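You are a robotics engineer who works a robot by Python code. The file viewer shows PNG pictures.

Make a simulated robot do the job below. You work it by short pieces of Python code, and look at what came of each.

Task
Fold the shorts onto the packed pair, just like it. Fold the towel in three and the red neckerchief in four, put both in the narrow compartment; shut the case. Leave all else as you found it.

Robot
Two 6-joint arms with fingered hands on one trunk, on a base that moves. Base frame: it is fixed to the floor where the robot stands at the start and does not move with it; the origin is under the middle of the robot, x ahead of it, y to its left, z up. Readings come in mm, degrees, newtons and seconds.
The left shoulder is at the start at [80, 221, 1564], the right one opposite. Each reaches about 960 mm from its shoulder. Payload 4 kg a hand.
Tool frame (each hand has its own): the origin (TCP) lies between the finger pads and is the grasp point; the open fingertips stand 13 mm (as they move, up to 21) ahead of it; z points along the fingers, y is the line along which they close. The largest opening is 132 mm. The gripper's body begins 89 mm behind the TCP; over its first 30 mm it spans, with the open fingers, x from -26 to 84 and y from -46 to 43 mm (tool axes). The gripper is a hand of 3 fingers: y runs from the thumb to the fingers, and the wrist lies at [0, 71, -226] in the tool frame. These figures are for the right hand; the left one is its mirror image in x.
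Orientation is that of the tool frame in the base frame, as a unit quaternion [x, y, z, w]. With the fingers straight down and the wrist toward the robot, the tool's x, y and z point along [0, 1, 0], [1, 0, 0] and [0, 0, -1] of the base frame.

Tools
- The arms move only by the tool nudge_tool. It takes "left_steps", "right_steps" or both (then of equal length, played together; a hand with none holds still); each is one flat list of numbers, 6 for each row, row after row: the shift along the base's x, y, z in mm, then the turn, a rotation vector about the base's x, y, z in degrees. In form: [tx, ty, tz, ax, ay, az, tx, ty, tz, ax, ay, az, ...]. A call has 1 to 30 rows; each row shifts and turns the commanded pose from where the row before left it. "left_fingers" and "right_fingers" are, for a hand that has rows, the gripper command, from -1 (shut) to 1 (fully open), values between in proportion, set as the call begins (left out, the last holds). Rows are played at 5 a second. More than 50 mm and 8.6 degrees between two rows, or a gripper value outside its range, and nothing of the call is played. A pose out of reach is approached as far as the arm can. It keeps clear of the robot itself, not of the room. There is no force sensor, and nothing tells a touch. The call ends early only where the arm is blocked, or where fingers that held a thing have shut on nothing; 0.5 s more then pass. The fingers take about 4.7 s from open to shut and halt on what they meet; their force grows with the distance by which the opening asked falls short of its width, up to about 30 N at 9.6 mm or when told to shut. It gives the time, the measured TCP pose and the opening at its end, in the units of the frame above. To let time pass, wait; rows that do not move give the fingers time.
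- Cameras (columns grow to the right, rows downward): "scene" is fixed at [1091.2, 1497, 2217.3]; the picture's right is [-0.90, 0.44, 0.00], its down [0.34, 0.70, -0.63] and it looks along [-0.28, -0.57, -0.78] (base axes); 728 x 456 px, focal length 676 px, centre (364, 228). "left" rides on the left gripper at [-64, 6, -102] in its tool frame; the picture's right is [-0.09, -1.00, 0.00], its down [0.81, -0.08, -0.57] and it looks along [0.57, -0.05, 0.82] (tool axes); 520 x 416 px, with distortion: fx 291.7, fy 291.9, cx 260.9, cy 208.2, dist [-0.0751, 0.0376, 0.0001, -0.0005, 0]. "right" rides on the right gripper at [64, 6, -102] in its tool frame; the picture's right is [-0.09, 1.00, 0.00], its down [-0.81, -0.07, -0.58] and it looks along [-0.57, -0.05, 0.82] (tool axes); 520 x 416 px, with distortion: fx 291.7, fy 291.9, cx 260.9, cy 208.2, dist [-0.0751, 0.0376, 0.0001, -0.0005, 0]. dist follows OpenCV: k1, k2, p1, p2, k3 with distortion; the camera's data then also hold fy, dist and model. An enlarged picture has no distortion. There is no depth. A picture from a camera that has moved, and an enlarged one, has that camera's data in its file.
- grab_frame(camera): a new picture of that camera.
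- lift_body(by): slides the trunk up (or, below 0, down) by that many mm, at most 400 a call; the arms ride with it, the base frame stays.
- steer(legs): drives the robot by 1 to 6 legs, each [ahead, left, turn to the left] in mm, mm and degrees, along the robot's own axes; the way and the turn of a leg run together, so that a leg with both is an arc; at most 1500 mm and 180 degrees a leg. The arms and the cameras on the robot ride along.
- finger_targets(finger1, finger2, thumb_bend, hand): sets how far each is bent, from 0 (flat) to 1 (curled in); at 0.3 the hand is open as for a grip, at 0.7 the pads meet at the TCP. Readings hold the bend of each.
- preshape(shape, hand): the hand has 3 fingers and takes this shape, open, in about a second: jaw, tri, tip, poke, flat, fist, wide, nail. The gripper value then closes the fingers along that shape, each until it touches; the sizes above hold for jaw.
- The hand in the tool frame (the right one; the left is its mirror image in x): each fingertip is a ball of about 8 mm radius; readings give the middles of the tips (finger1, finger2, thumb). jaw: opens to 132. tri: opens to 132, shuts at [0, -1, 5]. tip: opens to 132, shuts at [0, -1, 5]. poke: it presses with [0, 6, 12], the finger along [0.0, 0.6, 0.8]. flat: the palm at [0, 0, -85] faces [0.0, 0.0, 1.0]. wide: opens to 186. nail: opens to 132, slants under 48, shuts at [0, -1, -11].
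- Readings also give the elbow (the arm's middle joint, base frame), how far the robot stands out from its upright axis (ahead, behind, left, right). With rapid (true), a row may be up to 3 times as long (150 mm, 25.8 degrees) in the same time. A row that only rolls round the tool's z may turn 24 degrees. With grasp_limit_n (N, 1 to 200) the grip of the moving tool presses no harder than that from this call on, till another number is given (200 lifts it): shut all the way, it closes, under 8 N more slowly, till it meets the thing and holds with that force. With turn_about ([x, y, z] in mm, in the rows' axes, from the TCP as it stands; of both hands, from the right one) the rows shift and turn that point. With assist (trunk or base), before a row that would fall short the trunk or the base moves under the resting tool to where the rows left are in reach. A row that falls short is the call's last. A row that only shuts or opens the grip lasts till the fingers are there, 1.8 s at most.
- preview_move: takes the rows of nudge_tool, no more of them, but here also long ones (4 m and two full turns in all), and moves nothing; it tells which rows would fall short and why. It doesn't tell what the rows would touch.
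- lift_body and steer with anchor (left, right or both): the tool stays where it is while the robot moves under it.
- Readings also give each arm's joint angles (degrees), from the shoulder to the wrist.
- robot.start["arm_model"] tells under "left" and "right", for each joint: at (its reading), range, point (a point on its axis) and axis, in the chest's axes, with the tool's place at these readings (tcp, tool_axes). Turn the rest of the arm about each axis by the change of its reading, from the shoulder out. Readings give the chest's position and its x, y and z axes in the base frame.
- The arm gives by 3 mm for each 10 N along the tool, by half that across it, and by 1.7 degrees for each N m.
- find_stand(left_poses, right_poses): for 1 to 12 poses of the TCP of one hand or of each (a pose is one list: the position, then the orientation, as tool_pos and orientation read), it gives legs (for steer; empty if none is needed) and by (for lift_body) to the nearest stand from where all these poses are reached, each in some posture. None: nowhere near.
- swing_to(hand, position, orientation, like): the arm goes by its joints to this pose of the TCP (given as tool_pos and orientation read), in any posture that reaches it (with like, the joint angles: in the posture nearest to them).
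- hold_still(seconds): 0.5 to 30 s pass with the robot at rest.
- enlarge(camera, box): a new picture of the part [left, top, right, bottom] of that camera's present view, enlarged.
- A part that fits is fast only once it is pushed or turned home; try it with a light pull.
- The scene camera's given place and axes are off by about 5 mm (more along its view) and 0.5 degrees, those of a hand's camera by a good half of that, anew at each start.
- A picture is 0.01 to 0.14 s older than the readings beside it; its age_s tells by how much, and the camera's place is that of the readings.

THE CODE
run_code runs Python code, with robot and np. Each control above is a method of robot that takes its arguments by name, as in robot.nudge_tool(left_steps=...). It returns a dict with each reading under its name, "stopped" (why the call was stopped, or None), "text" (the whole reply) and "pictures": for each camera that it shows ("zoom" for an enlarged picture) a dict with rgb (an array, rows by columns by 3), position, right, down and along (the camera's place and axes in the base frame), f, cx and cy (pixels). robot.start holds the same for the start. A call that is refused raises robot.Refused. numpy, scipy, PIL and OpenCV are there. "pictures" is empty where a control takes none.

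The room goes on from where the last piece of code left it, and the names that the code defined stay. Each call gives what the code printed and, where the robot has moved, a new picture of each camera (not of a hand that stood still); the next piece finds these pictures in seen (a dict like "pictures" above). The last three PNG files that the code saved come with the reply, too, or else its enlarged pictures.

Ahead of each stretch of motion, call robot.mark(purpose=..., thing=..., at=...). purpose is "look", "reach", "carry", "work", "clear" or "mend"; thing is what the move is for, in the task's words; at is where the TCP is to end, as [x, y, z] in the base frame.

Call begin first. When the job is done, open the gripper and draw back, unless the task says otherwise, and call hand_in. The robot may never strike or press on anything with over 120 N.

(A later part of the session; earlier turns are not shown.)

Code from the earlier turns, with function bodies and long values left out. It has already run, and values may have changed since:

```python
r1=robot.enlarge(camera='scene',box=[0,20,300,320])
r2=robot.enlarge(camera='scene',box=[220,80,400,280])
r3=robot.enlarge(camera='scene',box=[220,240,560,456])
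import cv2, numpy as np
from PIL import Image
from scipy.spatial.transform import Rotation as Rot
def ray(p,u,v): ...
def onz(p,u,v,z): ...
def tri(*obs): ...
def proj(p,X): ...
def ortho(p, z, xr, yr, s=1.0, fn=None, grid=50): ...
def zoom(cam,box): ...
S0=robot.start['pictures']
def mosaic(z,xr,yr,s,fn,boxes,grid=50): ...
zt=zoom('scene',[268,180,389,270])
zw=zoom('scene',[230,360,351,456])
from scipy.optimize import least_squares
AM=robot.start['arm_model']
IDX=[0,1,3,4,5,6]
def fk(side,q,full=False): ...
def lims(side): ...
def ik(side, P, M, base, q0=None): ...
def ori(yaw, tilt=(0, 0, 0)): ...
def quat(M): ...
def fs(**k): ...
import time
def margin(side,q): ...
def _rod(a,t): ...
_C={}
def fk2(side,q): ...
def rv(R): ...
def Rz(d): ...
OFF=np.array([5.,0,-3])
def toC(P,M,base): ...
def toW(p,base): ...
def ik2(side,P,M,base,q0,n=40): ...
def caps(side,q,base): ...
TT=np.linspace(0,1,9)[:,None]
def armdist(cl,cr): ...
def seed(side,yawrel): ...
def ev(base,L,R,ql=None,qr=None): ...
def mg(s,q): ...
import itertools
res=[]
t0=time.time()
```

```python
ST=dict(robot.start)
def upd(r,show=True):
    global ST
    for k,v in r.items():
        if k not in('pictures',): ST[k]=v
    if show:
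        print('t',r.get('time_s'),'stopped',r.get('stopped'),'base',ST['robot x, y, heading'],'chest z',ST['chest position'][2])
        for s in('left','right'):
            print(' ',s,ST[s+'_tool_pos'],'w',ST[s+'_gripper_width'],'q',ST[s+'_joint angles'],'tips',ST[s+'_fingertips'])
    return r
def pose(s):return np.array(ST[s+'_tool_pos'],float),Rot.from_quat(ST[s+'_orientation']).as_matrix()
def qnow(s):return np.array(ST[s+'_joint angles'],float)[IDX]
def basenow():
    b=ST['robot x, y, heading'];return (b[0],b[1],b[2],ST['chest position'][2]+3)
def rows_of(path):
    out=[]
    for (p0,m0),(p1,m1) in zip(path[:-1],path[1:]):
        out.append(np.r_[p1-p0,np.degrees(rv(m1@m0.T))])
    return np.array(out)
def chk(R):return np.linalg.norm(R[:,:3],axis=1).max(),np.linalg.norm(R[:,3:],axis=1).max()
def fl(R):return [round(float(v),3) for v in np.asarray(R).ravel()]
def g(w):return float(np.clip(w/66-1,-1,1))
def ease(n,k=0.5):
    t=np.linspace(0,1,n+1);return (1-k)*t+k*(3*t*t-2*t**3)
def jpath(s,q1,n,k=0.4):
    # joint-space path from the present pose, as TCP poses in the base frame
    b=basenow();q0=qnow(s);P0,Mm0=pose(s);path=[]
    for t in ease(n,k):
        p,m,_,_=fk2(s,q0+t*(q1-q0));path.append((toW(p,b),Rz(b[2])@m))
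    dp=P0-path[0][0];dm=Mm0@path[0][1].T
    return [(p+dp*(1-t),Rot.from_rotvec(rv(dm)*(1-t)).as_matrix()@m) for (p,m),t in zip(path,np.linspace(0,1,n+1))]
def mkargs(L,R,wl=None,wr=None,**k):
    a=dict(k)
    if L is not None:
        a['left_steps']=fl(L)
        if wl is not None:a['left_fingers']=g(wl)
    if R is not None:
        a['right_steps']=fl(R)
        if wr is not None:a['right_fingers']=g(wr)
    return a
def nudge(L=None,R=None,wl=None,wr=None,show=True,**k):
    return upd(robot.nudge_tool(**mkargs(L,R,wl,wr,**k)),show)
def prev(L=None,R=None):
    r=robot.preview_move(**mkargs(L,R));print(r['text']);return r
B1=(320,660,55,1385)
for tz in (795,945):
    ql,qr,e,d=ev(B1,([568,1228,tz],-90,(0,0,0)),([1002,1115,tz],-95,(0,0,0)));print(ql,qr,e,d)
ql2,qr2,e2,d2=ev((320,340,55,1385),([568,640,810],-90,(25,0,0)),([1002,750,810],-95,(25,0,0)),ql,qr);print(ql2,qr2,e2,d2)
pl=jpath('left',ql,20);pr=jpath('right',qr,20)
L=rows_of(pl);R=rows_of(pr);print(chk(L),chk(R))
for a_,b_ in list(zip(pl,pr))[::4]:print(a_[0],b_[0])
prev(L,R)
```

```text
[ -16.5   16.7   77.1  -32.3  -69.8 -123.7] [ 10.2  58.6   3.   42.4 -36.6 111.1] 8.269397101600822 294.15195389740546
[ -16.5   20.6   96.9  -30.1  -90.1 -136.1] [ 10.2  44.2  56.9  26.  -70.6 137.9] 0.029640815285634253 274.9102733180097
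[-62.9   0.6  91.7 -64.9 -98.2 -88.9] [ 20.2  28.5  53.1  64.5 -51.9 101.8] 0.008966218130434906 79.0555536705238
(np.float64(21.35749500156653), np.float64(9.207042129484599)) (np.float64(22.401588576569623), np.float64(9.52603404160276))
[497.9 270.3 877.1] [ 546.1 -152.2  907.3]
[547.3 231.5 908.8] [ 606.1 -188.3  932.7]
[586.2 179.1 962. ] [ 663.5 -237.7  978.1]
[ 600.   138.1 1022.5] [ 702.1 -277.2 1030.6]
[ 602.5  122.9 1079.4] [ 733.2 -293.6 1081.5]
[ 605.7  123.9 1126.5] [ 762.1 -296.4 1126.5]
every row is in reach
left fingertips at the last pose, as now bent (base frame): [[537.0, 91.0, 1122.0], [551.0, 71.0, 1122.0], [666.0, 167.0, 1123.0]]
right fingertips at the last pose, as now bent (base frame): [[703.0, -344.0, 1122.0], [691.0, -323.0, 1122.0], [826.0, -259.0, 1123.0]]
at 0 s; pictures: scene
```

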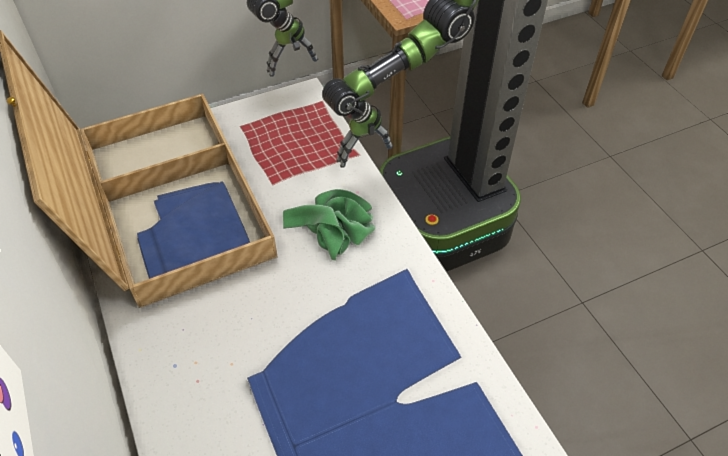

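```python
for B in [(330,690,55,1360),(340,700,55,1370),(340,680,55,1350),(345,700,53,1365)]:
    ql,qr,e,d=ev(B,([570,1238,790],-90,(0,0,0)),([1008,1108,790],-95,(0,0,0)));print(B,ql,qr,round(e,1),round(d))
    ql2,qr2,e2,d2=ev((B[0],B[1]-320,B[2],B[3]),([565,640,805],-90,(25,0,0)),([1002,750,805],-95,(25,0,0)),ql,qr);print('    ',ql2,qr2,round(e2,1),round(d2))
```

```text
(330, 690, 55, 1360) [ -17.8   13.7   84.7  -32.1  -74.3 -125.1] [ 12.4  39.4  43.8  31.5 -56.  126.1] 0.0 284
     [ -67.6   -0.6   96.5  -65.5 -104.   -90.1] [ 22.3  22.6  65.8  60.6 -56.9 108.1] 0.0 53
(340, 700, 55, 1370) [ -18.    11.4   86.1  -32.3  -73.7 -124.4] [ 12.5  36.3  47.8  31.2 -56.7 126.5] 0.0 283
     [ -69.5   -1.7   96.   -65.1 -105.   -87.8] [ 22.6  20.3  67.5  61.  -56.9 107.4] 0.0 53
(340, 680, 55, 1350) [ -16.1   13.5   86.6  -31.1  -74.9 -127.5] [ 11.1  38.8  46.7  30.1 -57.2 128.8] 0.0 288
     [ -66.4   -2.4  100.1  -65.9 -103.6  -92.3] [ 20.8  21.9  68.6  59.  -56.6 111.1] 0.0 57
(345, 700, 53, 1365) [ -15.6    9.6   89.4  -31.9  -74.6 -125.6] [  9.7  36.8  47.6  30.8 -56.6 127.5] 0.0 286
     [ -68.6   -3.3   98.5  -65.3 -106.4  -88.2] [ 19.7  20.6  68.   60.3 -56.5 108.6] 0.0 56
at 0 s; pictures: none, as the robot has not moved
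```

```python
B1=(335,680,55,1355)
ql,qr,e,d=ev(B1,([560,1238,930],-90,(0,0,0)),([1008,1108,930],-95,(0,0,0)));print(ql,qr,e,d)
pl=jpath('left',ql,22);pr=jpath('right',qr,22)
L=rows_of(pl);R=rows_of(pr);print(chk(L),chk(R))
robot.mark(purpose='reach',thing='shorts',at=[570,1238,790])
nudge(L,R,wl=56,wr=56)
pA={c:robot.grab_frame(camera=c)['pictures'][c] for c in('left','right')}
def arc(dx,dy,th):
    t=np.radians(th)
    if abs(t)<1e-6:return [dx,dy,0]
    A=t/2/np.tan(t/2);return [A*dx+t/2*dy,-t/2*dx+A*dy,th]
print(arc(150,305,55))
upd(robot.steer(legs=[[float(v) for v in arc(150,305,55)]]))
for c in pA:Image.fromarray(pA[c]['rgb']).save(f'pA_{c}.png')
```

```text
[ -15.6   18.2  103.3  -29.8  -93.2 -138.8] [ 11.4  39.7  67.7  25.8 -76.8 139.6] 0.099373514729376 294.1841360278399
(np.float64(19.552602928950737), np.float64(8.391234814852703)) (np.float64(20.601341903561835), np.float64(8.665959577787785))
Traceback (most recent call last):
  File "code13", line 7, in <module>
    nudge(L,R,wl=56,wr=56)
    ~~~~~^^^^^^^^^^^^^^^^^
  File "code11", line 43, in nudge
    return upd(robot.nudge_tool(**mkargs(L,R,wl,wr,**k)),show)
               ~~~~~~~~~~~~~~~~^^^^^^^^^^^^^^^^^^^^^^^^^
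Refused: row 11 steps farther than a row can; nothing moved
at 0 s; pictures: scene
```

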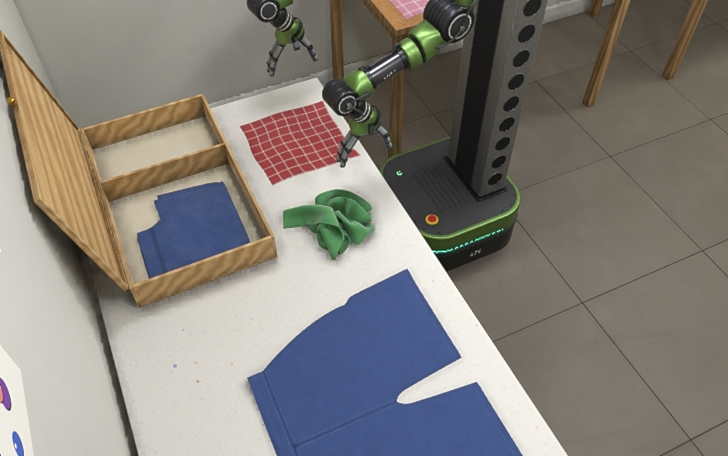

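```python
pl=jpath('left',ql,23);pr=jpath('right',qr,23)
L=rows_of(pl);R=rows_of(pr);print(chk(L),chk(R))
robot.mark(purpose='reach',thing='shorts',at=[570,1238,790])
nudge(L,R,wl=56,wr=56)
pA={c:robot.grab_frame(camera=c)['pictures'][c] for c in('left','right')}
def arc(dx,dy,th):
    t=np.radians(th)
    if abs(t)<1e-6:return [float(dx),float(dy),0.]
    A=t/2/np.tan(t/2);return [float(A*dx+t/2*dy),float(-t/2*dx+A*dy),float(th)]
print(arc(150,305,55))
upd(robot.steer(legs=[arc(150,305,55)]))
for c in pA:Image.fromarray(pA[c]['rgb']).save(f'pA_{c}.png')
```

```text
(np.float64(18.683734373958863), np.float64(8.018791737618976)) (np.float64(19.709081631084402), np.float64(8.29639163685884))
t 6.2 stopped None base [-1.8, 1.3, 0.0] chest z 1563.5
  left [583.3, 136.9, 1142.1] w 55.0 q [-15.7, 17.6, 0.0, 104.9, -29.9, -93.8, -139.2] tips [[-12.3, 35.4, 6.1], [12.0, 35.9, 5.9], [0.0, -37.2, 3.7]]
  right [733.1, -305.2, 1142.2] w 56.2 q [11.5, 38.9, 0.0, 70.1, 25.9, -78.1, 140.2] tips [[11.9, 35.5, 5.0], [-12.0, 36.1, 4.8], [0.5, -37.7, 3.6]]
[284.6902758349182, 209.21676416381794, 55.0]
t 9.9 stopped None base [154.3, 307.7, 54.3] chest z 1563.5
  left [379.8, 862.3, 1142.5] w 55.0 q [-15.7, 17.6, 0.0, 105.0, -29.9, -93.8, -139.2] tips [[-12.3, 35.4, 6.1], [12.0, 35.9, 5.9], [0.0, -37.2, 3.7]]
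  right [826.4, 726.9, 1142.4] w 56.2 q [11.5, 38.8, 0.0, 70.1, 25.9, -78.2, 140.2] tips [[11.9, 35.5, 5.0], [-12.0, 36.1, 4.8], [0.5, -37.7, 3.6]]
at 10 s; pictures: scene, right, left, pA_left.png, pA_right.png
```

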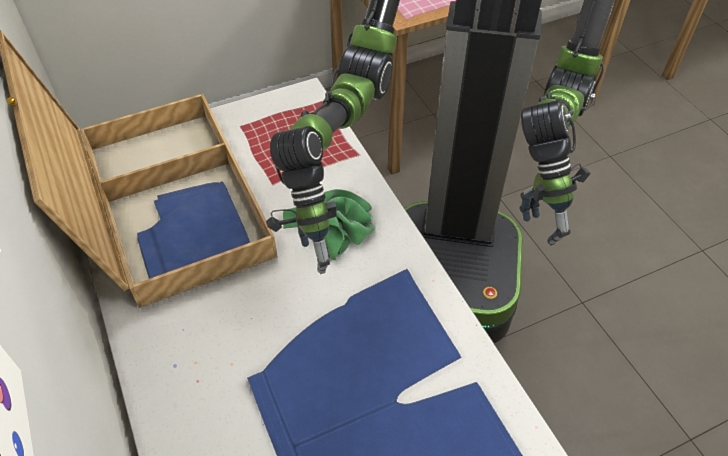

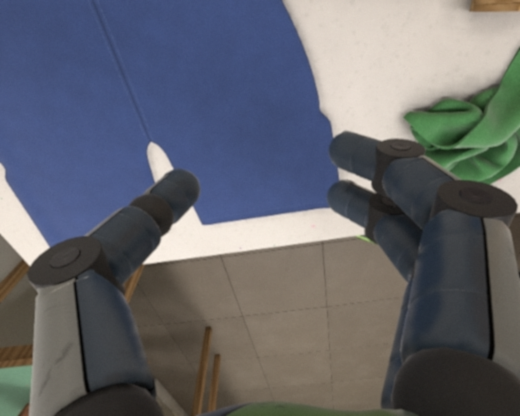

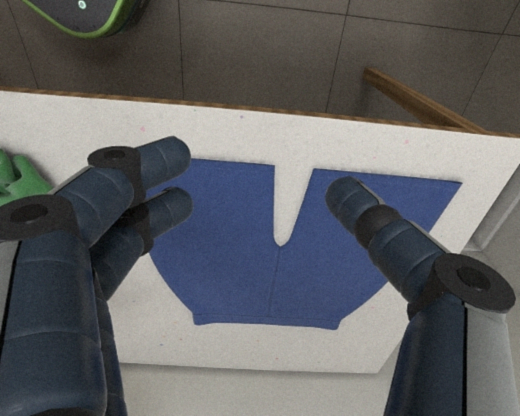

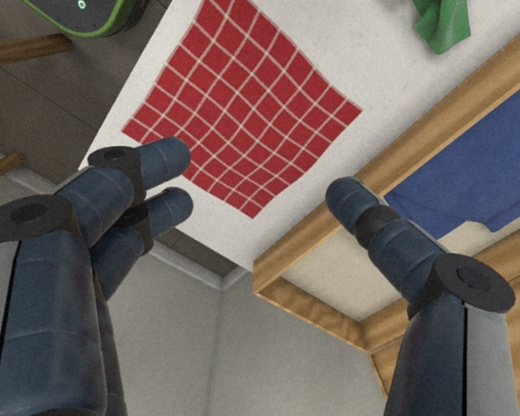

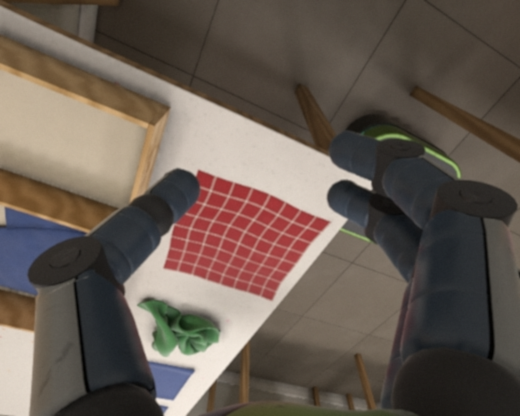

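```python
pB=dict(seen)
print('leg',onz(pB['left'],367,77,0))
zl1=zoom('left',[150,130,490,345])
mosaic(783,(420,1150),(520,1400),1.2,'o1.png',[pB['left'],zl1])
mosaic(783,(420,1150),(300,1300),1.1,'o2.png',[pB['right']])
```

```text
leg [ 507.7 1301.5    0. ]
at 10 s; pictures: o1.png, o2.png
```

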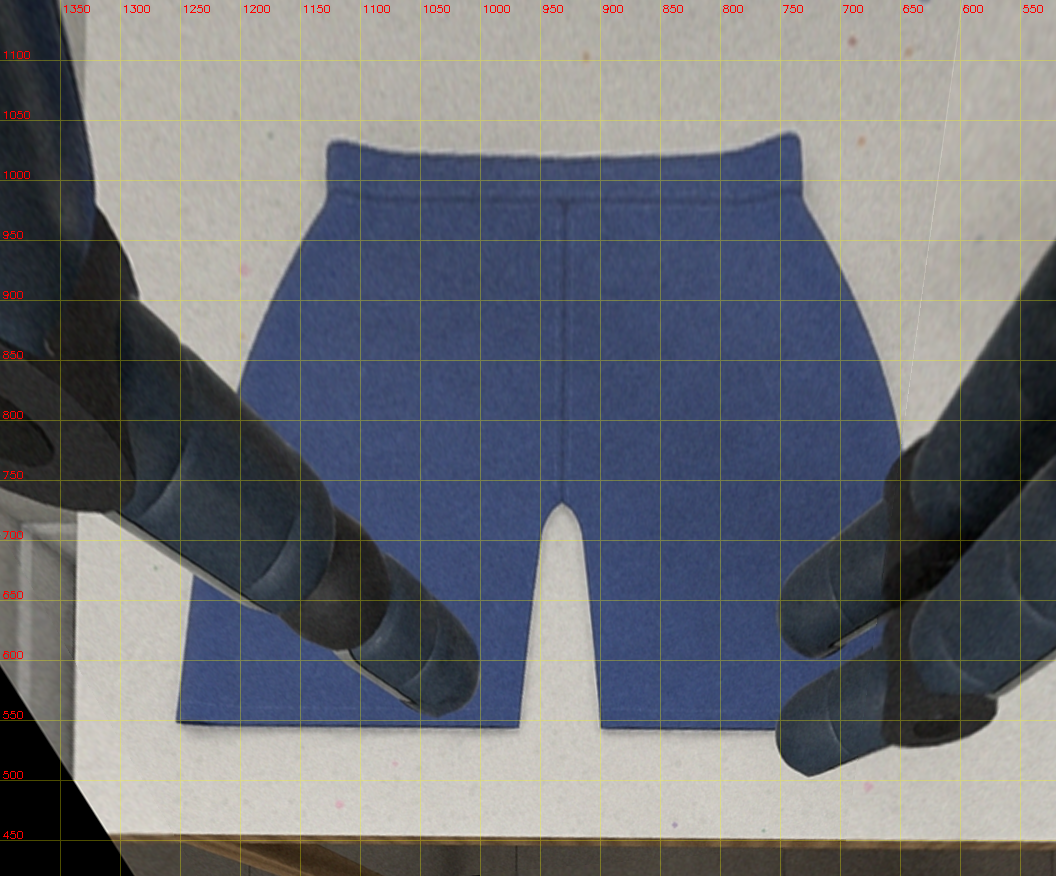

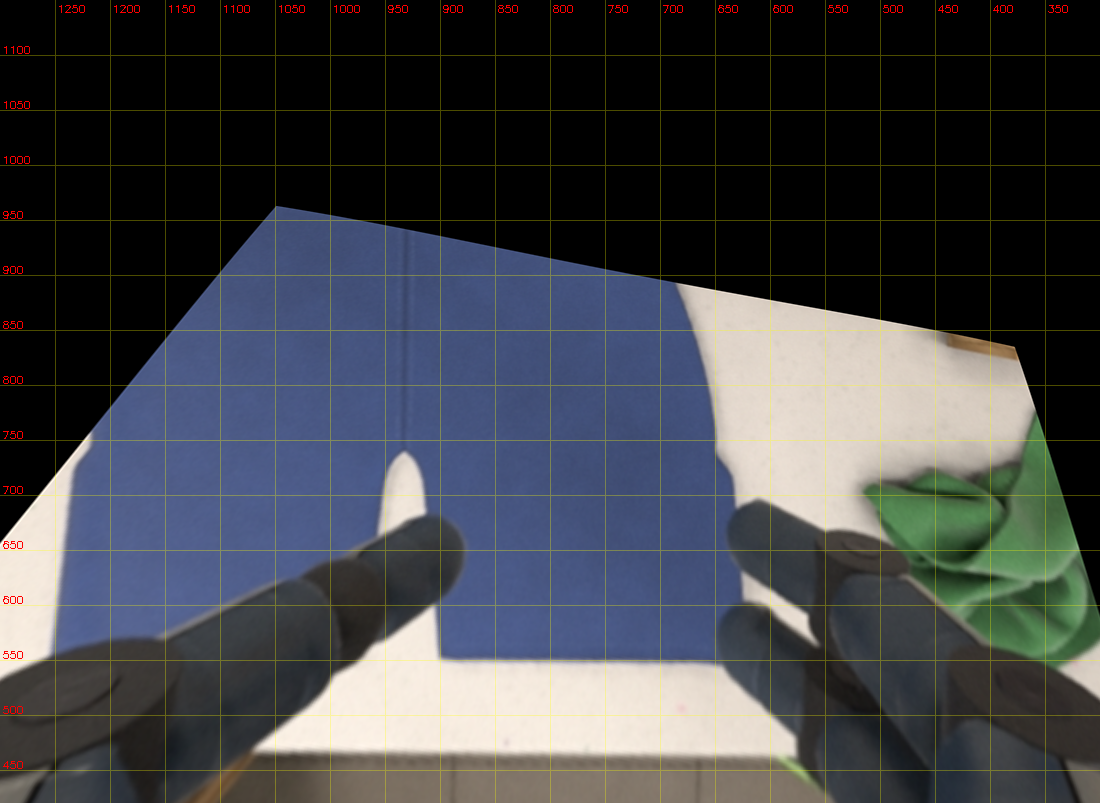

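```python
def leg_to(x,y,th):
    b=basenow();d=Rz(-b[2])@np.array([x-b[0],y-b[1],0]);return arc(d[0],d[1],th-b[2])
def drive(x,y,th,**k):return upd(robot.steer(legs=[leg_to(x,y,th)],**k))
drive(335,680,55)
pC={c:robot.grab_frame(camera=c)['pictures'][c] for c in('left','right')}
upd(robot.lift_body(by=-208))
```

```text
t 13.2 stopped None base [332.7, 680.6, 54.9] chest z 1563.5
  left [550.7, 1234.9, 1142.9] w 55.0 q [-15.7, 17.6, 0.0, 105.0, -29.9, -93.9, -139.2] tips [[-12.3, 35.4, 6.1], [12.0, 35.9, 5.9], [0.0, -37.2, 3.7]]
  right [998.9, 1104.8, 1143.2] w 56.2 q [11.5, 38.8, 0.0, 70.2, 25.9, -78.2, 140.2] tips [[11.9, 35.5, 5.0], [-12.0, 36.1, 4.8], [0.5, -37.7, 3.6]]
t 16.5 stopped None base [332.7, 680.6, 54.9] chest z 1355.9
  left [551.0, 1236.1, 934.5] w 55.0 q [-15.7, 17.6, 0.0, 104.9, -29.9, -93.8, -139.1] tips [[-12.3, 35.4, 6.1], [12.0, 35.9, 5.9], [0.0, -37.2, 3.7]]
  right [999.3, 1105.7, 935.0] w 56.2 q [11.5, 38.9, 0.0, 70.0, 25.9, -78.1, 140.2] tips [[11.9, 35.5, 5.0], [-12.0, 36.1, 4.8], [0.5, -37.7, 3.6]]
at 16 s; pictures: scene, right, left
```

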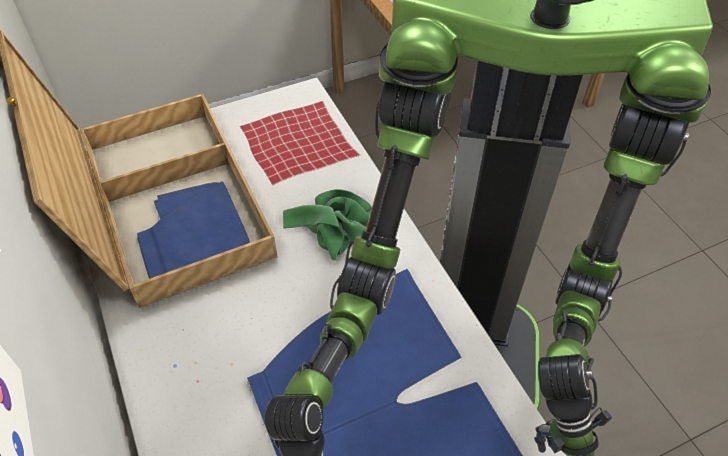

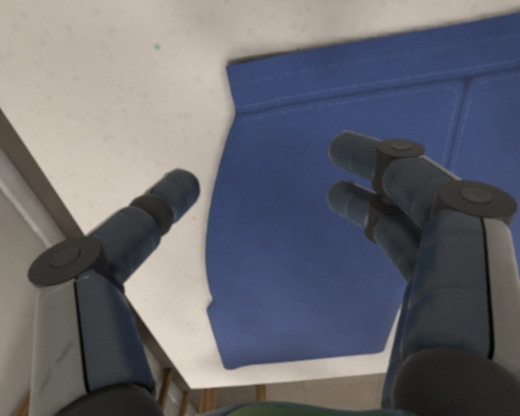

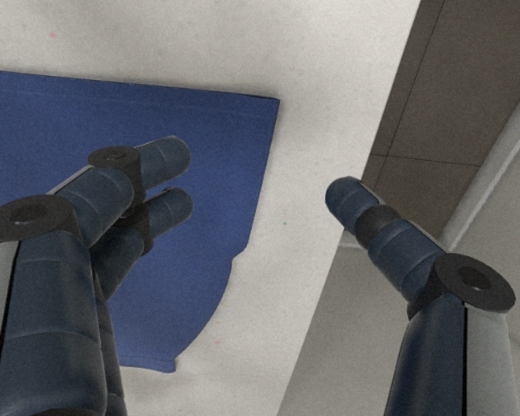

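```python
pD=dict(seen)
def fingermask(cam,p):
    # rough mask of the hand's own fingers: dark pixels in the lower part
    m=np.ones(p['rgb'].shape[:2],np.uint8)
    if cam=='scene':return m
    pr_=np.array([[0,416],[0,230],[60,215],[165,155],[215,170],[190,230],[130,290],[170,390],[380,390],[390,290],[315,210],[320,115],[430,125],[520,180],[520,416]])
    if cam=='left':pr_=np.c_[520-pr_[:,0],pr_[:,1]+5]
    cv2.fillPoly(m,[pr_.astype(np.int32)],0);return m
XR=(440,1290);YR=(-230,1360)
def orth_feat(cam,p,mask=None):
    im=ortho(p,780,XR,YR,1,None,0).astype(np.float32)
    q=dict(p);mm=fingermask(cam,p) if mask is None else mask
    q['rgb']=np.repeat(mm[...,None]*255,3,-1).astype(np.uint8)
    m=ortho(q,780,XR,YR,1,None,0)[...,0]>250
    gy=np.log(im.mean(-1)+10)
    sat=cv2.GaussianBlur(im.max(-1)-im.min(-1),(0,0),3)/(cv2.GaussianBlur(im.mean(-1),(0,0),3)+1)
    white=(sat<0.2)&(cv2.GaussianBlur(im.mean(-1),(0,0),2)>125)&m
    white=cv2.erode(white.astype(np.uint8),np.ones((21,21),np.uint8))>0
    hp=cv2.GaussianBlur(gy,(0,0),1.8)-cv2.GaussianBlur(gy,(0,0),7)
    return hp,white
views=[('scene',S0['scene'],None)]
zs=[]
for bx in ([100,290,280,402],[110,344,290,456],[250,230,430,342],[400,290,580,456],[210,70,390,182]):
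    pass
sc=[r1['pictures']['zoom'],r2['pictures']['zoom'],r3['pictures']['zoom'],zt,zw]
views=[('scene',p) for p in sc]
for P in (pA,pB,pC,pD):
    for c in('left','right'):views.append((c,P[c]))
views.append(('left',S0['left']));views.append(('right',S0['right']))
F=[orth_feat(c,p) for c,p in views]
H=24;Sx=16;obs=[]
for i in range(len(views)):
    for j in range(i+1,len(views)):
        if views[i][0]=='scene' and views[j][0]=='scene':continue
        both=(F[i][1]&F[j][1]).astype(np.uint8);both=cv2.erode(both,np.ones((2*H+1,2*H+1),np.uint8))
        n=0
        for r in range(H+Sx,both.shape[0]-H-Sx,30):
            for c in range(H+Sx,both.shape[1]-H-Sx,30):
                if not both[r,c]:continue
                T=F[i][0][r-H:r+H+1,c-H:c+H+1];W=F[j][0][r-H-Sx:r+H+Sx+1,c-H-Sx:c+H+Sx+1]
                cc=cv2.matchTemplate(W,T,cv2.TM_CCOEFF_NORMED);_,mx,_,(u,v)=cv2.minMaxLoc(cc)
                if mx<0.62 or min(u,v)<1 or max(u,v)>2*Sx-1:continue
                du=0.5*(cc[v,u-1]-cc[v,u+1])/(cc[v,u-1]-2*mx+cc[v,u+1]);dv=0.5*(cc[v-1,u]-cc[v+1,u])/(cc[v-1,u]-2*mx+cc[v+1,u])
                A=np.array([XR[1]-r,YR[1]-c,780.]);Bq=np.array([XR[1]-(r+v+dv-Sx),YR[1]-(c+u+du-Sx),780.])
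                obs.append((i,j,A,Bq));n+=1
        if n:
            D=np.array([o[3]-o[2] for o in obs[-n:]]);print(i,j,views[i][0],views[j][0],n,np.median(D,0)[:2],D.std(0)[:2])
```

```text
0 5 scene left 1 [2.9 3.9] [0. 0.]
0 6 scene right 11 [10.4  0.7] [0.9 2.7]
0 8 scene right 13 [6.1 4.3] [0.7 1.3]
0 13 scene left 5 [ 5.2 -0.6] [0.2 0.8]
1 5 scene left 1 [2.7 3.2] [0. 0.]
1 6 scene right 9 [10.9  0.2] [0.6 0.6]
1 8 scene right 3 [6.6 4.1] [0.3 0.2]
1 13 scene left 5 [ 5.3 -1.3] [0.6 0.6]
1 14 scene right 1 [11.7  1.7] [0. 0.]
2 6 scene right 3 [10.4 -7.6] [2.3 6.1]
2 7 scene left 6 [-1.8 -3.1] [5.2 4.9]
2 8 scene right 16 [6.4 3.3] [0.6 1.5]
2 10 scene right 2 [6.  2.2] [0.2 0.3]
2 13 scene left 1 [ 5.3 -3.1] [0. 0.]
3 8 scene right 2 [7.  3.8] [0.2 0. ]
6 13 right left 4 [-11.4  -8.2] [1.2 5.3]
7 8 left right 1 [8.2 4.8] [0. 0.]
7 9 left left 9 [ 7.1 -1. ] [2.8 4.5]
7 10 left right 1 [8.6 1.1] [0. 0.]
7 12 left right 1 [-10.1  -3.4] [0. 0.]
10 11 right left 3 [-5.2 -8.3] [4.5 5.1]
10 12 right right 13 [-0.3 -1.8] [4.9 2.6]
at 16 s; pictures: none, as the robot has not moved
```

```python
CAL={c:np.zeros(6) for c in('scene','left','right')}
def fix(cam,p,c=None):
    c=CAL[cam] if c is None else c
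    Rm=np.array([p['right'],p['down'],p['along']]).T
    R2=Rm@Rot.from_rotvec(np.radians(c[:3])).as_matrix()
    q=dict(p);q['right'],q['down'],q['along']=R2.T;q['position']=np.array(p['position'])+Rm@c[3:];return q
def camdir(p,X):
    Rm=np.array([p['right'],p['down'],p['along']]).T;return Rm.T@(X-np.array(p['position']))
OB=[(i,j,camdir(views[i][1],A),camdir(views[j][1],Bq)) for i,j,A,Bq in obs]
names=['scene','left','right']
def vdir(p,u,v):
    o,d=ray(p,u,v);return camdir(p,o+d)
MAN=[ [(7,461,183),(11,279,99),(12,224,368)],
      [(7,282,246),(8,153,142),(2,378,341)],
      [(7,275,165),(8,201,223),(2,514,248)],
      [(5,361,111),(6,164,267),(1,279,238)],
      [(5,256,217),(6,198,171),(1,204,105)],
      [(5,121,130),(6,329,220),(1,393,48),(14,158,28)],
      [(1,473,257),(13,193,173),(3,511,63)]]
MD=[[(i,vdir(views[i][1],u,v)) for i,u,v in f] for f in MAN]
def resid(x,rep=False):
    C={n:x[6*k:6*k+6] for k,n in enumerate(names)};z=x[18]
    V=[]
    for c,p in views:
        q=fix(c,p,C[c]);V.append((q['position'],np.array([q['right'],q['down'],q['along']]).T))
    r=[]
    for i,j,a,b in OB:
        da=V[i][1]@a;db=V[j][1]@b
        A=V[i][0]+da*(z-V[i][0][2])/da[2];Bq=V[j][0]+db*(z-V[j][0][2])/db[2]
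        r+=list((A-Bq)[:2]/1.5)
    for f in MD:
        A=np.zeros((3,3));bb=np.zeros(3);Ms=[]
        for i,a in f:
            d=V[i][1]@a;d/=np.linalg.norm(d);M=np.eye(3)-np.outer(d,d);A+=M;bb+=M@V[i][0];Ms.append((M,V[i][0]))
        X=np.linalg.solve(A,bb)
        for M,o in Ms:r+=list(M@(X-o)/1.2)
        if rep:print(X,[round(float(np.linalg.norm(M@(X-o))),1) for M,o in Ms])
    for n in names:
        s=(0.5,5) if n=='scene' else (0.3,3)
        r+=list(C[n][:3]/s[0])+list(C[n][3:]/s[1])
    return np.array(r)
x0=np.r_[np.zeros(18),780]
s=least_squares(resid,x0,loss='cauchy',f_scale=1.5,x_scale=np.r_[[.3,.3,.3,3,3,3]*3,3])
np.set_printoptions(precision=2)
print(s.x);rr=resid(s.x,True);print(np.median(abs(rr)));print(np.sqrt(np.diag(np.linalg.inv(s.jac.T@s.jac))))
np.set_printoptions(precision=1)
for c in('left','right'):
    P,M=pose(c);print(c,[proj(fix(c,pD[c],s.x[6*names.index(c):6*names.index(c)+6]),P+M@np.array(t)) for t in ST[c+'_fingertips']],[proj(pD[c],P+M@np.array(t)) for t in ST[c+'_fingertips']])
```

```text
[ -0.06  -0.09  -0.36  -1.87   0.44  -1.07  -0.37   0.07   0.23   0.27  -0.94   3.93  -0.05   0.42  -0.02  -2.37   1.91  -1.62 779.36]
[ 551.95 1251.22  785.97] [1.6, 1.1, 0.8]
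[735.98 933.82 780.37] [3.7, 3.8, 1.2]
[548.85 901.61 779.84] [0.6, 1.4, 1.5]
[752.97 182.74 779.15] [1.3, 0.9, 0.7]
[758.58 -88.64 780.73] [3.2, 2.2, 1.8]
[477.35 -92.65 777.05] [1.4, 1.6, 1.5, 1.4]
[544.37 317.71 778.79] [0.6, 0.1, 0.6]
0.3797347637769045
[0.09 0.11 0.09 3.48 3.1  2.6  0.1  0.13 0.09 1.04 1.76 2.44 0.06 0.11 0.08 1.22 1.7  2.22 2.85]
left [array([171.2, 154.2]), array([174.6, 205.9]), array([349.1, 198.3])] [array([175.6, 155.1]), array([178.2, 205.3]), array([347.4, 198.5])]
right [array([349.6, 151.8]), array([346.6, 200.4]), array([179.3, 190.9])] [array([347.3, 155.8]), array([344.7, 204.8]), array([175.2, 195.4])]
at 16 s; pictures: none, as the robot has not moved
```

```python
for k,n in enumerate(names):CAL[n]=s.x[6*k:6*k+6].copy()
ZT=779.5
def grab(c):return fix(c,robot.grab_frame(camera=c)['pictures'][c])
def zm(c,box):return fix(c,zoom(c,box))
def sn(c):return fix(c,seen[c])
pl_,pr_=fix('left',pD['left']),fix('right',pD['right'])
print('hem',onz(pl_,279,99,785),onz(pl_,268,170,783))
print('waist',tri((pr_,227,66),(pl_,175,372)),onz(pr_,236,112,785))
def lin(s,P1,M1,n,k=0.6,start=None):
    P0,Mm=pose(s) if start is None else start
    if M1 is None:M1=Mm
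    r=rv(M1@Mm.T);return [(P0+t*(np.array(P1,float)-P0),Rot.from_rotvec(r*t).as_matrix()@Mm) for t in ease(n,k)]
def nfor(s,P1,M1,v=35,w=6.2):
    P0,Mm=pose(s)
    if M1 is None:M1=Mm
    return int(max(2,np.ceil(np.linalg.norm(np.array(P1)-P0)/v),np.ceil(np.degrees(np.linalg.norm(rv(M1@Mm.T)))/w)))
def goto(L=None,R=None,wl=None,wr=None,n=None,v=35,**k):
    if n is None:n=max([nfor(s,*t,v=v) for s,t in(('left',L),('right',R)) if t is not None])
    a=rows_of(lin('left',*L,n)) if L is not None else None
    b=rows_of(lin('right',*R,n)) if R is not None else None
    return nudge(a,b,wl,wr,**k)
robot.mark(purpose='reach',thing='shorts',at=[573,1221,792])
goto(L=([573,1221,806],ori(-90)),R=([1002,1098,808],ori(-92)),wl=45,wr=45,v=25)
```

```text
hem [ 551.3 1251.9  785. ] [ 618.9 1250.   783. ]
waist (array([1028.4, 1128.4,  788.5]), [0.4, 0.4]) [ 990.2 1130.1  785. ]
t 18.3 stopped None base [332.7, 680.6, 54.9] chest z 1355.8
  left [572.5, 1220.6, 806.2] w 45.4 q [-18.8, 13.5, 0.0, 88.5, -32.1, -77.6, -126.1] tips [[-11.8, 31.0, 4.6], [11.8, 30.1, 5.3], [0.0, -31.7, 3.8]]
  right [1002.0, 1098.3, 807.2] w 46.1 q [12.4, 37.8, 0.0, 50.6, 31.2, -61.8, 126.4] tips [[11.3, 29.8, 4.8], [-11.8, 29.6, 4.9], [0.5, -31.7, 3.7]]
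at 18 s; pictures: scene, right, left
```

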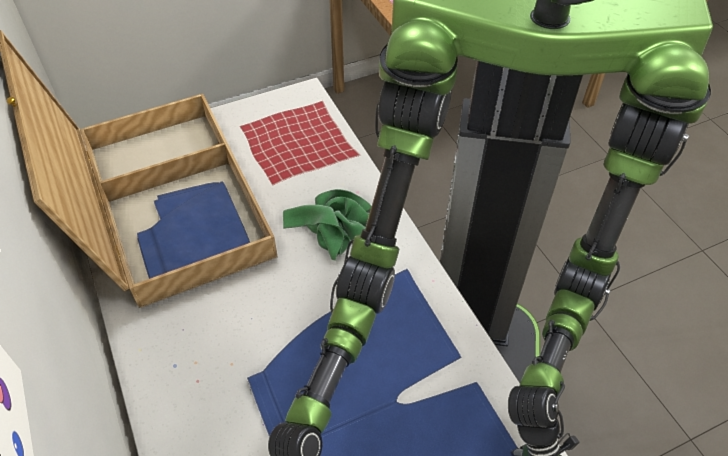

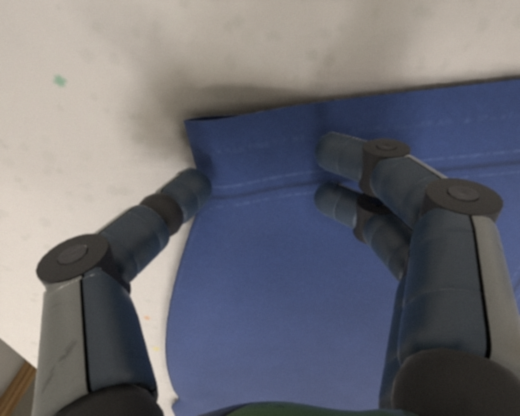

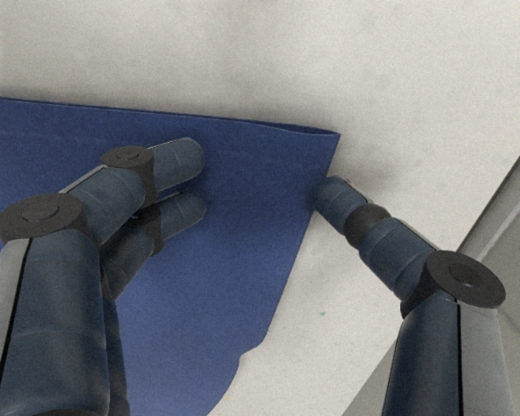

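```python
pE={c:sn(c) for c in('left','right')}
print(tri((pr_,157,46.5),(pE['right'],60,81)),tri((pl_,285,223.5),(pE['left'],322,314)))
print(tri((pl_,279,99),(pE['left'],340,134)),tri((pr_,227,66),(pE['right'],185,121)))
nudge(np.array([[0,0,-5,0,0,0],[0,0,-4,0,0,0],[0,0,-3,0,0,0],[0,0,-2,0,0,0]]),np.array([[0,0,-5,0,0,0],[0,0,-4,0,0,0],[0,0,-4,0,0,0],[0,0,-2,0,0,0]]))
print(ST['left_bend'],ST['right_bend'])
```

```text
(array([1051.7, 1181.3,  779.9]), [0.1, 0.1]) (array([ 685.1, 1275.5,  779.5]), [0.4, 0.4])
(array([ 550.3, 1251.6,  789.1]), [0.0, 0.0]) (array([1028.9, 1129.2,  788.4]), [0.7, 0.7])
t 19.7 stopped None base [332.7, 680.6, 54.9] chest z 1356.1
  left [572.8, 1220.8, 795.6] w 45.8 q [-18.7, 13.6, 0.0, 86.3, -32.0, -76.0, -125.1] tips [[-11.8, 31.0, 4.6], [11.8, 30.1, 5.3], [0.0, -31.7, 3.8]]
  right [1002.1, 1098.8, 796.4] w 46.1 q [12.3, 38.8, 0.0, 46.8, 31.7, -59.4, 125.0] tips [[11.3, 29.8, 4.8], [-11.8, 29.6, 4.9], [0.5, -31.7, 3.7]]
[0.57, 0.57, 0.56] [0.57, 0.57, 0.56]
at 20 s; pictures: scene, right, left
```

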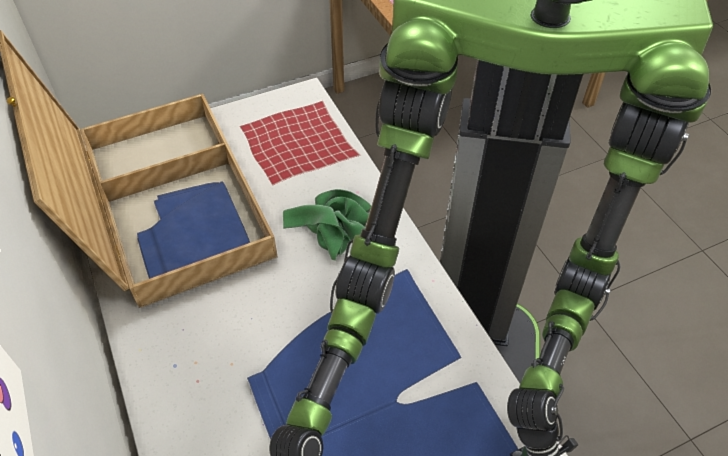

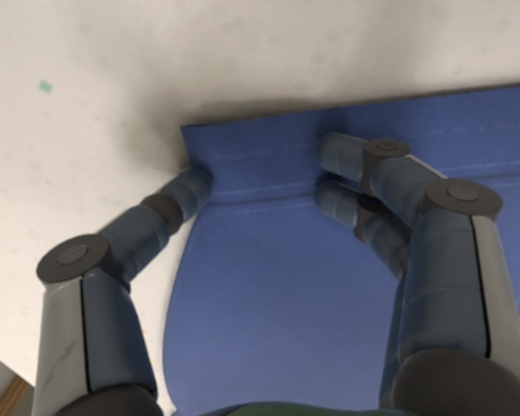

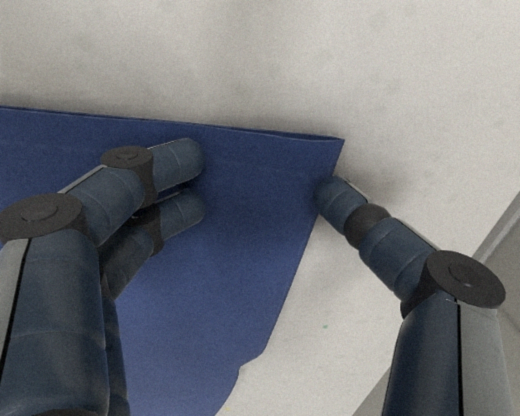

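```python
Rw=np.zeros((11,6));Rw[1:9,1]=-2.2;Rw[0,3]=-2;Rw[0,2]=1.0
nudge(Rw,Rw,wl=0,wr=0)
print(ST['left_bend'],ST['right_bend'])
```

```text
t 22.6 stopped None base [332.7, 680.6, 54.9] chest z 1355.9
  left [573.6, 1203.3, 796.6] w 0.0 q [-19.7, 12.7, 0.0, 88.1, -30.8, -78.2, -125.0] tips [[-12.0, 7.4, 4.4], [12.4, 7.0, 5.4], [0.8, -10.1, 3.9]]
  right [1001.7, 1081.0, 796.6] w 1.6 q [13.1, 36.5, 0.0, 51.1, 30.1, -62.4, 126.0] tips [[11.7, 7.2, 5.0], [-11.7, 7.7, 5.1], [0.1, -11.3, 4.2]]
[0.7, 0.7, 0.7] [0.71, 0.7, 0.69]
at 23 s; pictures: scene, right, left
```

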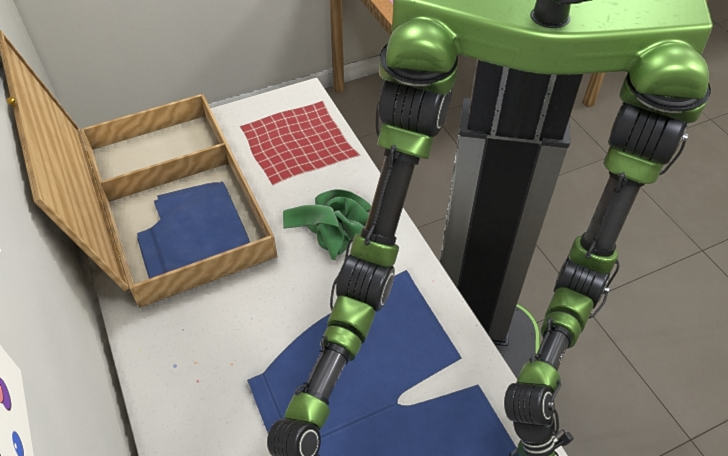

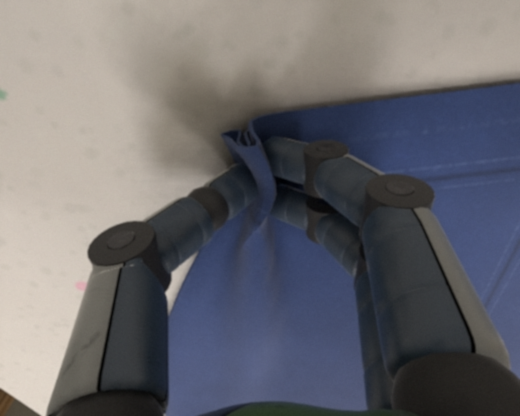

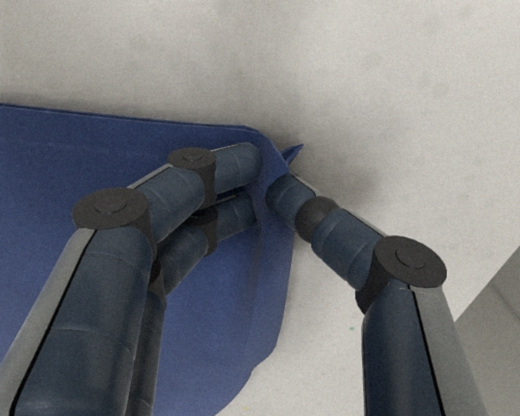

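```python
a_=zm('left',[200,100,350,220]);b_=zm('right',[180,90,330,210])
c_=zm('scene',[220,240,560,456])
```

```text
at 23 s; pictures: 116_zoom.png, 117_zoom.png, 118_zoom.png
```

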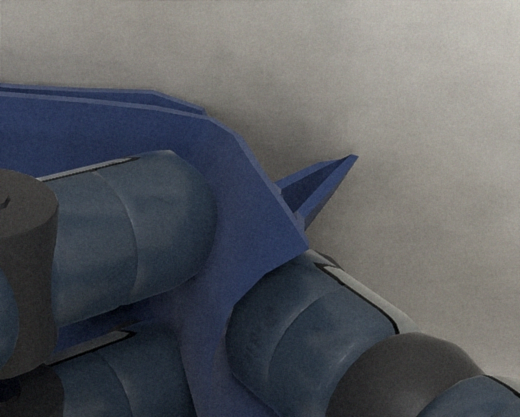

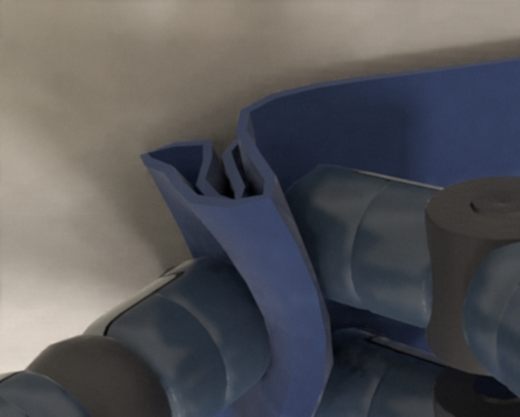

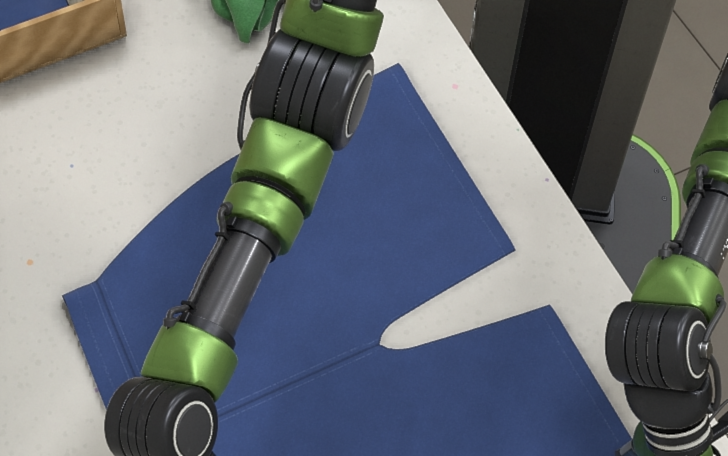

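```python
for nm,(u,v) in dict(hemR_out=(399,64),hemR_in=(515,250),hemL_in=(551,305),crotch=(380,344),waistR=(62,295),wbR=(97,281)).items():
    print(nm,onz(c_,u,v,784))
from scipy.interpolate import CubicSpline
def spl(s,pts,Ms=None,n=10,k=0.6,start=None):
    # smooth path from the present pose through pts; Ms: end orientation or list per point
    P0,Mm=pose(s) if start is None else start
    W=np.array([P0]+[np.array(p,float) for p in pts]);d=np.r_[0,np.cumsum(np.linalg.norm(np.diff(W,axis=0),axis=1))];d/=d[-1]
    cs=CubicSpline(d,W,bc_type='natural');ts=ease(n,k)
    if Ms is None:Ms=Mm
    if isinstance(Ms,list):
        from scipy.spatial.transform import Slerp
        sl=Slerp(d,Rot.from_matrix([Mm]+Ms));return [(cs(t),sl(min(t,1)).as_matrix()) for t in ts]
    r=rv(Ms@Mm.T);return [(cs(t),Rot.from_rotvec(r*t).as_matrix()@Mm) for t in ts]
def simul(pl,pr,base=None,ql=None,qr=None,v=True):
    base=basenow() if base is None else base
    ql=qnow('left') if ql is None else ql;qr=qnow('right') if qr is None else qr
    n=max(len(pl) if pl else 0,len(pr) if pr else 0);E=0;D=1e9;Mg=[1e9,1e9]
    for i in range(n):
        if pl:ql,e=ik2('left',*pl[i],base,ql);E=max(E,e);Mg[0]=min(Mg[0],mg('left',ql))
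        if pr:qr,e=ik2('right',*pr[i],base,qr);E=max(E,e);Mg[1]=min(Mg[1],mg('right',qr))
        D=min(D,armdist(caps('left',ql,base),caps('right',qr,base)))
    if v:print('err',round(E,1),'gap',round(D),'margins',np.round(Mg),'end q',ql,qr)
    return ql,qr
pl=spl('left',[[573,1188,860],[572,1140,935],[571,1070,985]],ori(-90),n=14)
pr=spl('right',[[1001,1074,822],[999,1058,860]],ori(-92),n=14)
ql,qr=simul(pl,pr)
b=basenow();b2=(b[0],b[1]-255,b[2],b[3]);sh=np.array([0,-255,0])
pl3=spl('left',[[568,745,930],[565,700,860],[564,686,806]],ori(-90,(25,0,0)),n=14,start=(pl[-1][0]+sh,pl[-1][1]))
pr3=spl('right',[[997,791,835],[996,786,808]],ori(-92,(35,0,0)),n=14,start=(pr[-1][0]+sh,pr[-1][1]))
simul(pl3,pr3,b2,ql,qr)
robot.mark(purpose='work',thing='shorts',at=[564,686,806])
nudge(rows_of(pl),rows_of(pr))
```

```text
hemR_out [547.5 622.8 784. ]
hemR_in [549.7 904.7 784. ]
hemL_in [548.6 979.2 784. ]
crotch [737.7 939.1 784. ]
waistR [1025.4  738.5  784. ]
wbR [985.  739.1 784. ]
err 0.1 gap 191 margins [ 2. 33.] end q [ -36.2   12.9  121.2  -41.2 -112.8 -132.5] [ 14.8  31.3  69.8  29.7 -74.1 130.8]
err 0.0 gap 47 margins [ 2. 41.] end q [ -69.1   -0.9   97.1  -65.6 -105.6  -89.8] [ 26.5  18.2  68.   74.7 -60.4  95.5]
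t 26.1 stopped None base [332.7, 680.6, 54.9] chest z 1355.8
  left [570.8, 1070.1, 981.1] w 0.0 q [-36.5, 13.1, 0.0, 120.6, -41.3, -112.5, -132.3] tips [[-12.0, 7.4, 4.4], [11.9, 6.2, 4.7], [0.8, -10.1, 3.9]]
  right [998.9, 1057.1, 856.3] w 1.4 q [15.2, 31.6, 0.0, 69.4, 30.0, -74.3, 130.2] tips [[11.7, 7.2, 5.0], [-11.4, 6.9, 5.0], [0.0, -8.1, 3.3]]
at 26 s; pictures: scene, right, left
```

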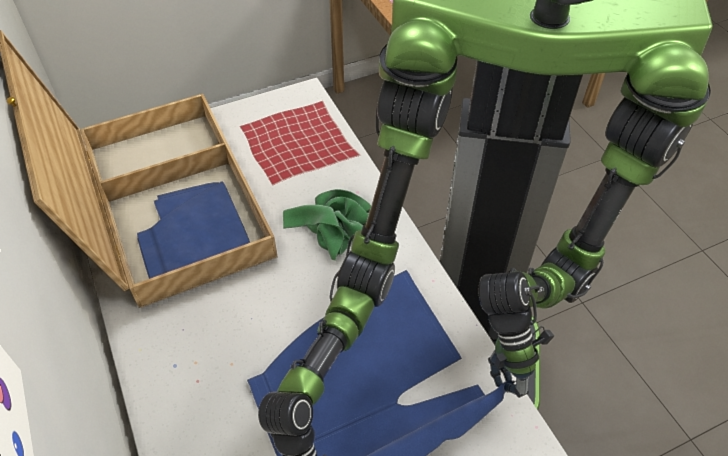

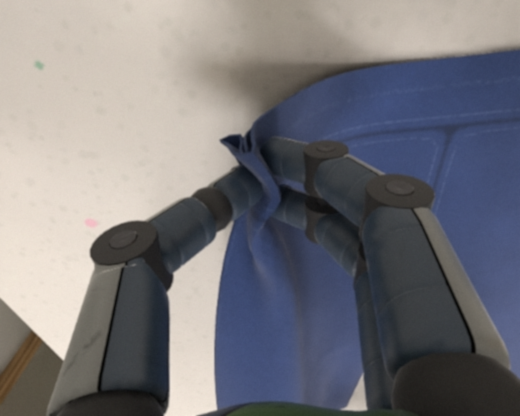

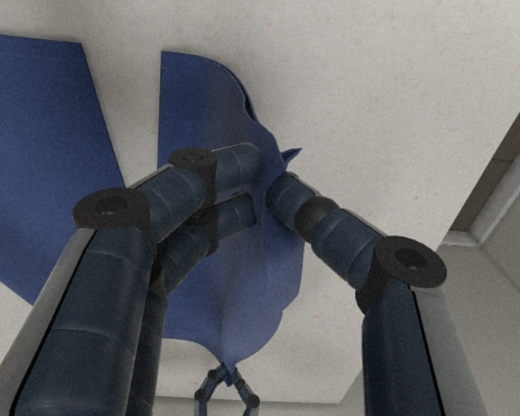

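```python
b=basenow();drive(b[0],b[1]-255,b[2])
pl3=spl('left',[[568,750,930],[566,708,865],[565,692,825]],ori(-90,(25,0,0)),n=12)
pr3=spl('right',[[997,795,842],[996,791,822]],ori(-92,(35,0,0)),n=12)
simul(pl3,pr3)
prev(rows_of(pl3),rows_of(pr3))
```

```text
t 29.0 stopped None base [326.8, 426.6, 55.3] chest z 1355.8
  left [569.5, 818.6, 981.3] w 0.0 q [-36.5, 13.1, 0.0, 120.6, -41.3, -112.6, -132.3] tips [[-12.0, 7.4, 4.4], [11.9, 6.2, 4.7], [0.8, -10.1, 3.9]]
  right [998.1, 806.3, 856.9] w 1.4 q [15.2, 31.7, 0.0, 69.4, 30.0, -74.4, 130.2] tips [[11.7, 7.2, 5.0], [-11.4, 6.9, 5.0], [0.0, -8.1, 3.3]]
err 0.0 gap 43 margins [ 3. 41.] end q [ -68.3    0.2   99.1  -66.4 -105.7  -93.2] [ 27.   18.9  69.4  73.6 -61.   97.8]
every row is in reach
left fingertips at the last pose, as now bent (base frame): [[553.0, 688.0, 817.0], [577.0, 689.0, 818.0], [565.0, 703.0, 826.0]]
right fingertips at the last pose, as now bent (base frame): [[1008.0, 788.0, 814.0], [984.0, 789.0, 814.0], [996.0, 800.0, 824.0]]
at 29 s; pictures: scene, right, left
```

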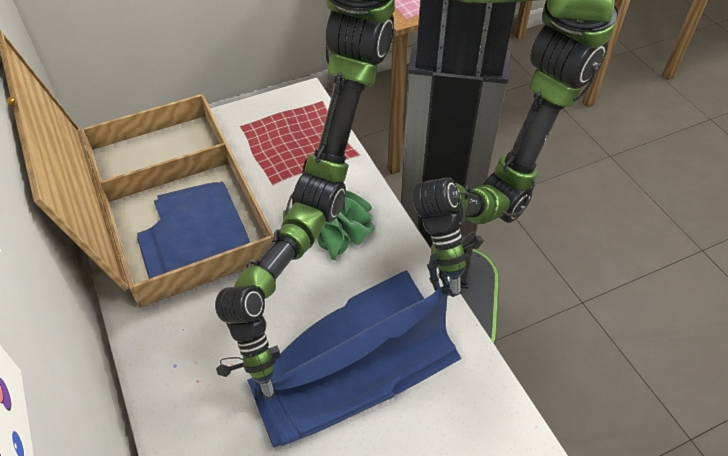

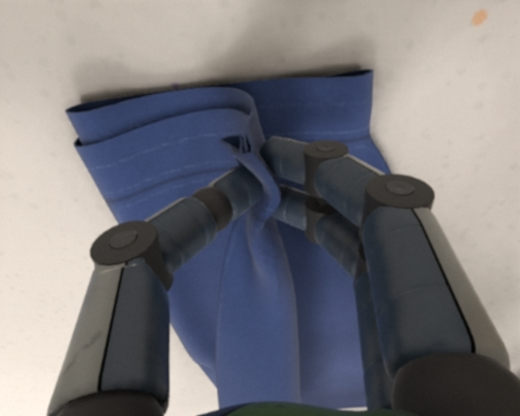

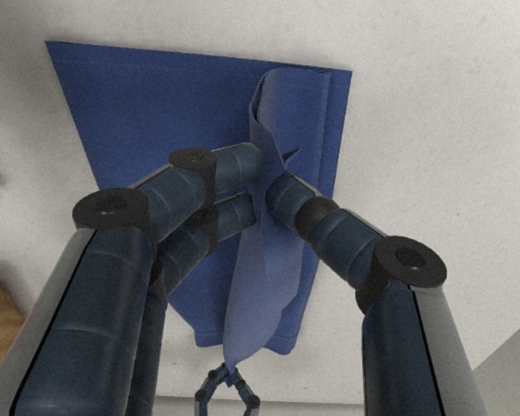

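```python
c_=zm('scene',[220,250,500,456]);a_=zm('right',[30,30,400,300]);b_=zm('left',[200,30,400,200])
pL=sn('left');pR=sn('right')
print(onz(pL,352,71,784),onz(pL,330,72,787),onz(pL,45,41,784),onz(pR,373,69,788),onz(pR,67,110,792),onz(pR,76,145,800))
```

```text
[548.6 903.4 784. ] [551.2 882.1 787. ] [547.6 621.6 784. ] [1026.9  741.4  788. ] [1026.7  918.6  792. ] [1008.   917.8  800. ]
at 29 s; pictures: 124_zoom.png, 125_zoom.png, 126_zoom.png
```

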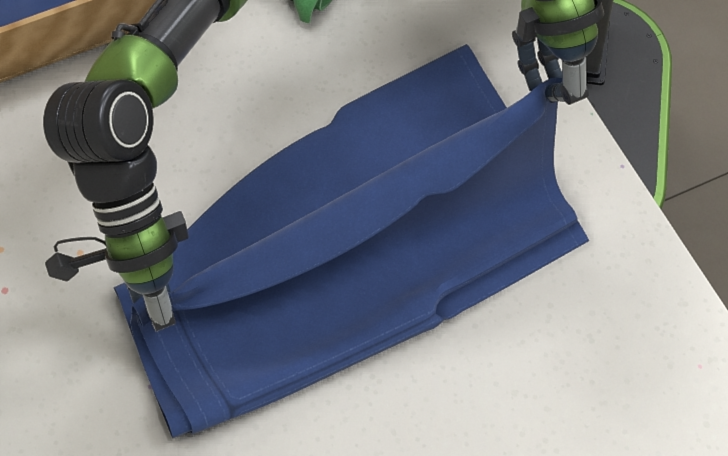

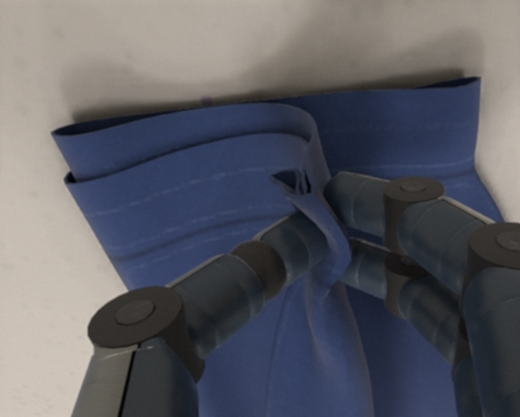

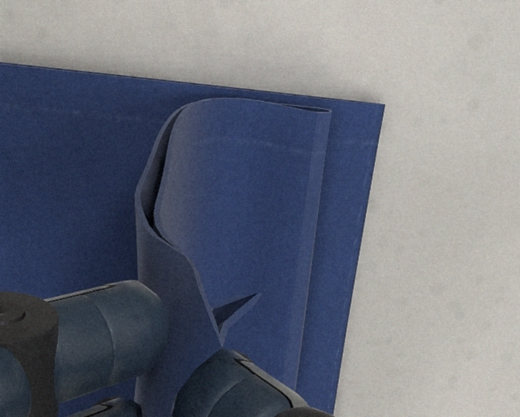

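```python
mosaic(786,(500,1080),(580,1000),1.6,'o1.png',[c_])
d_=zm('scene',[340,340,470,420])
print(tri((c_,172,438),(a_,52,131)),tri((c_,190,432),(a_,65,178)))
```

```text
(array([1027.8,  918.6,  792.6]), [0.3, 0.3]) (array([1009.3,  921.5,  795.4]), [1.1, 1.1])
at 29 s; pictures: o1.png
```

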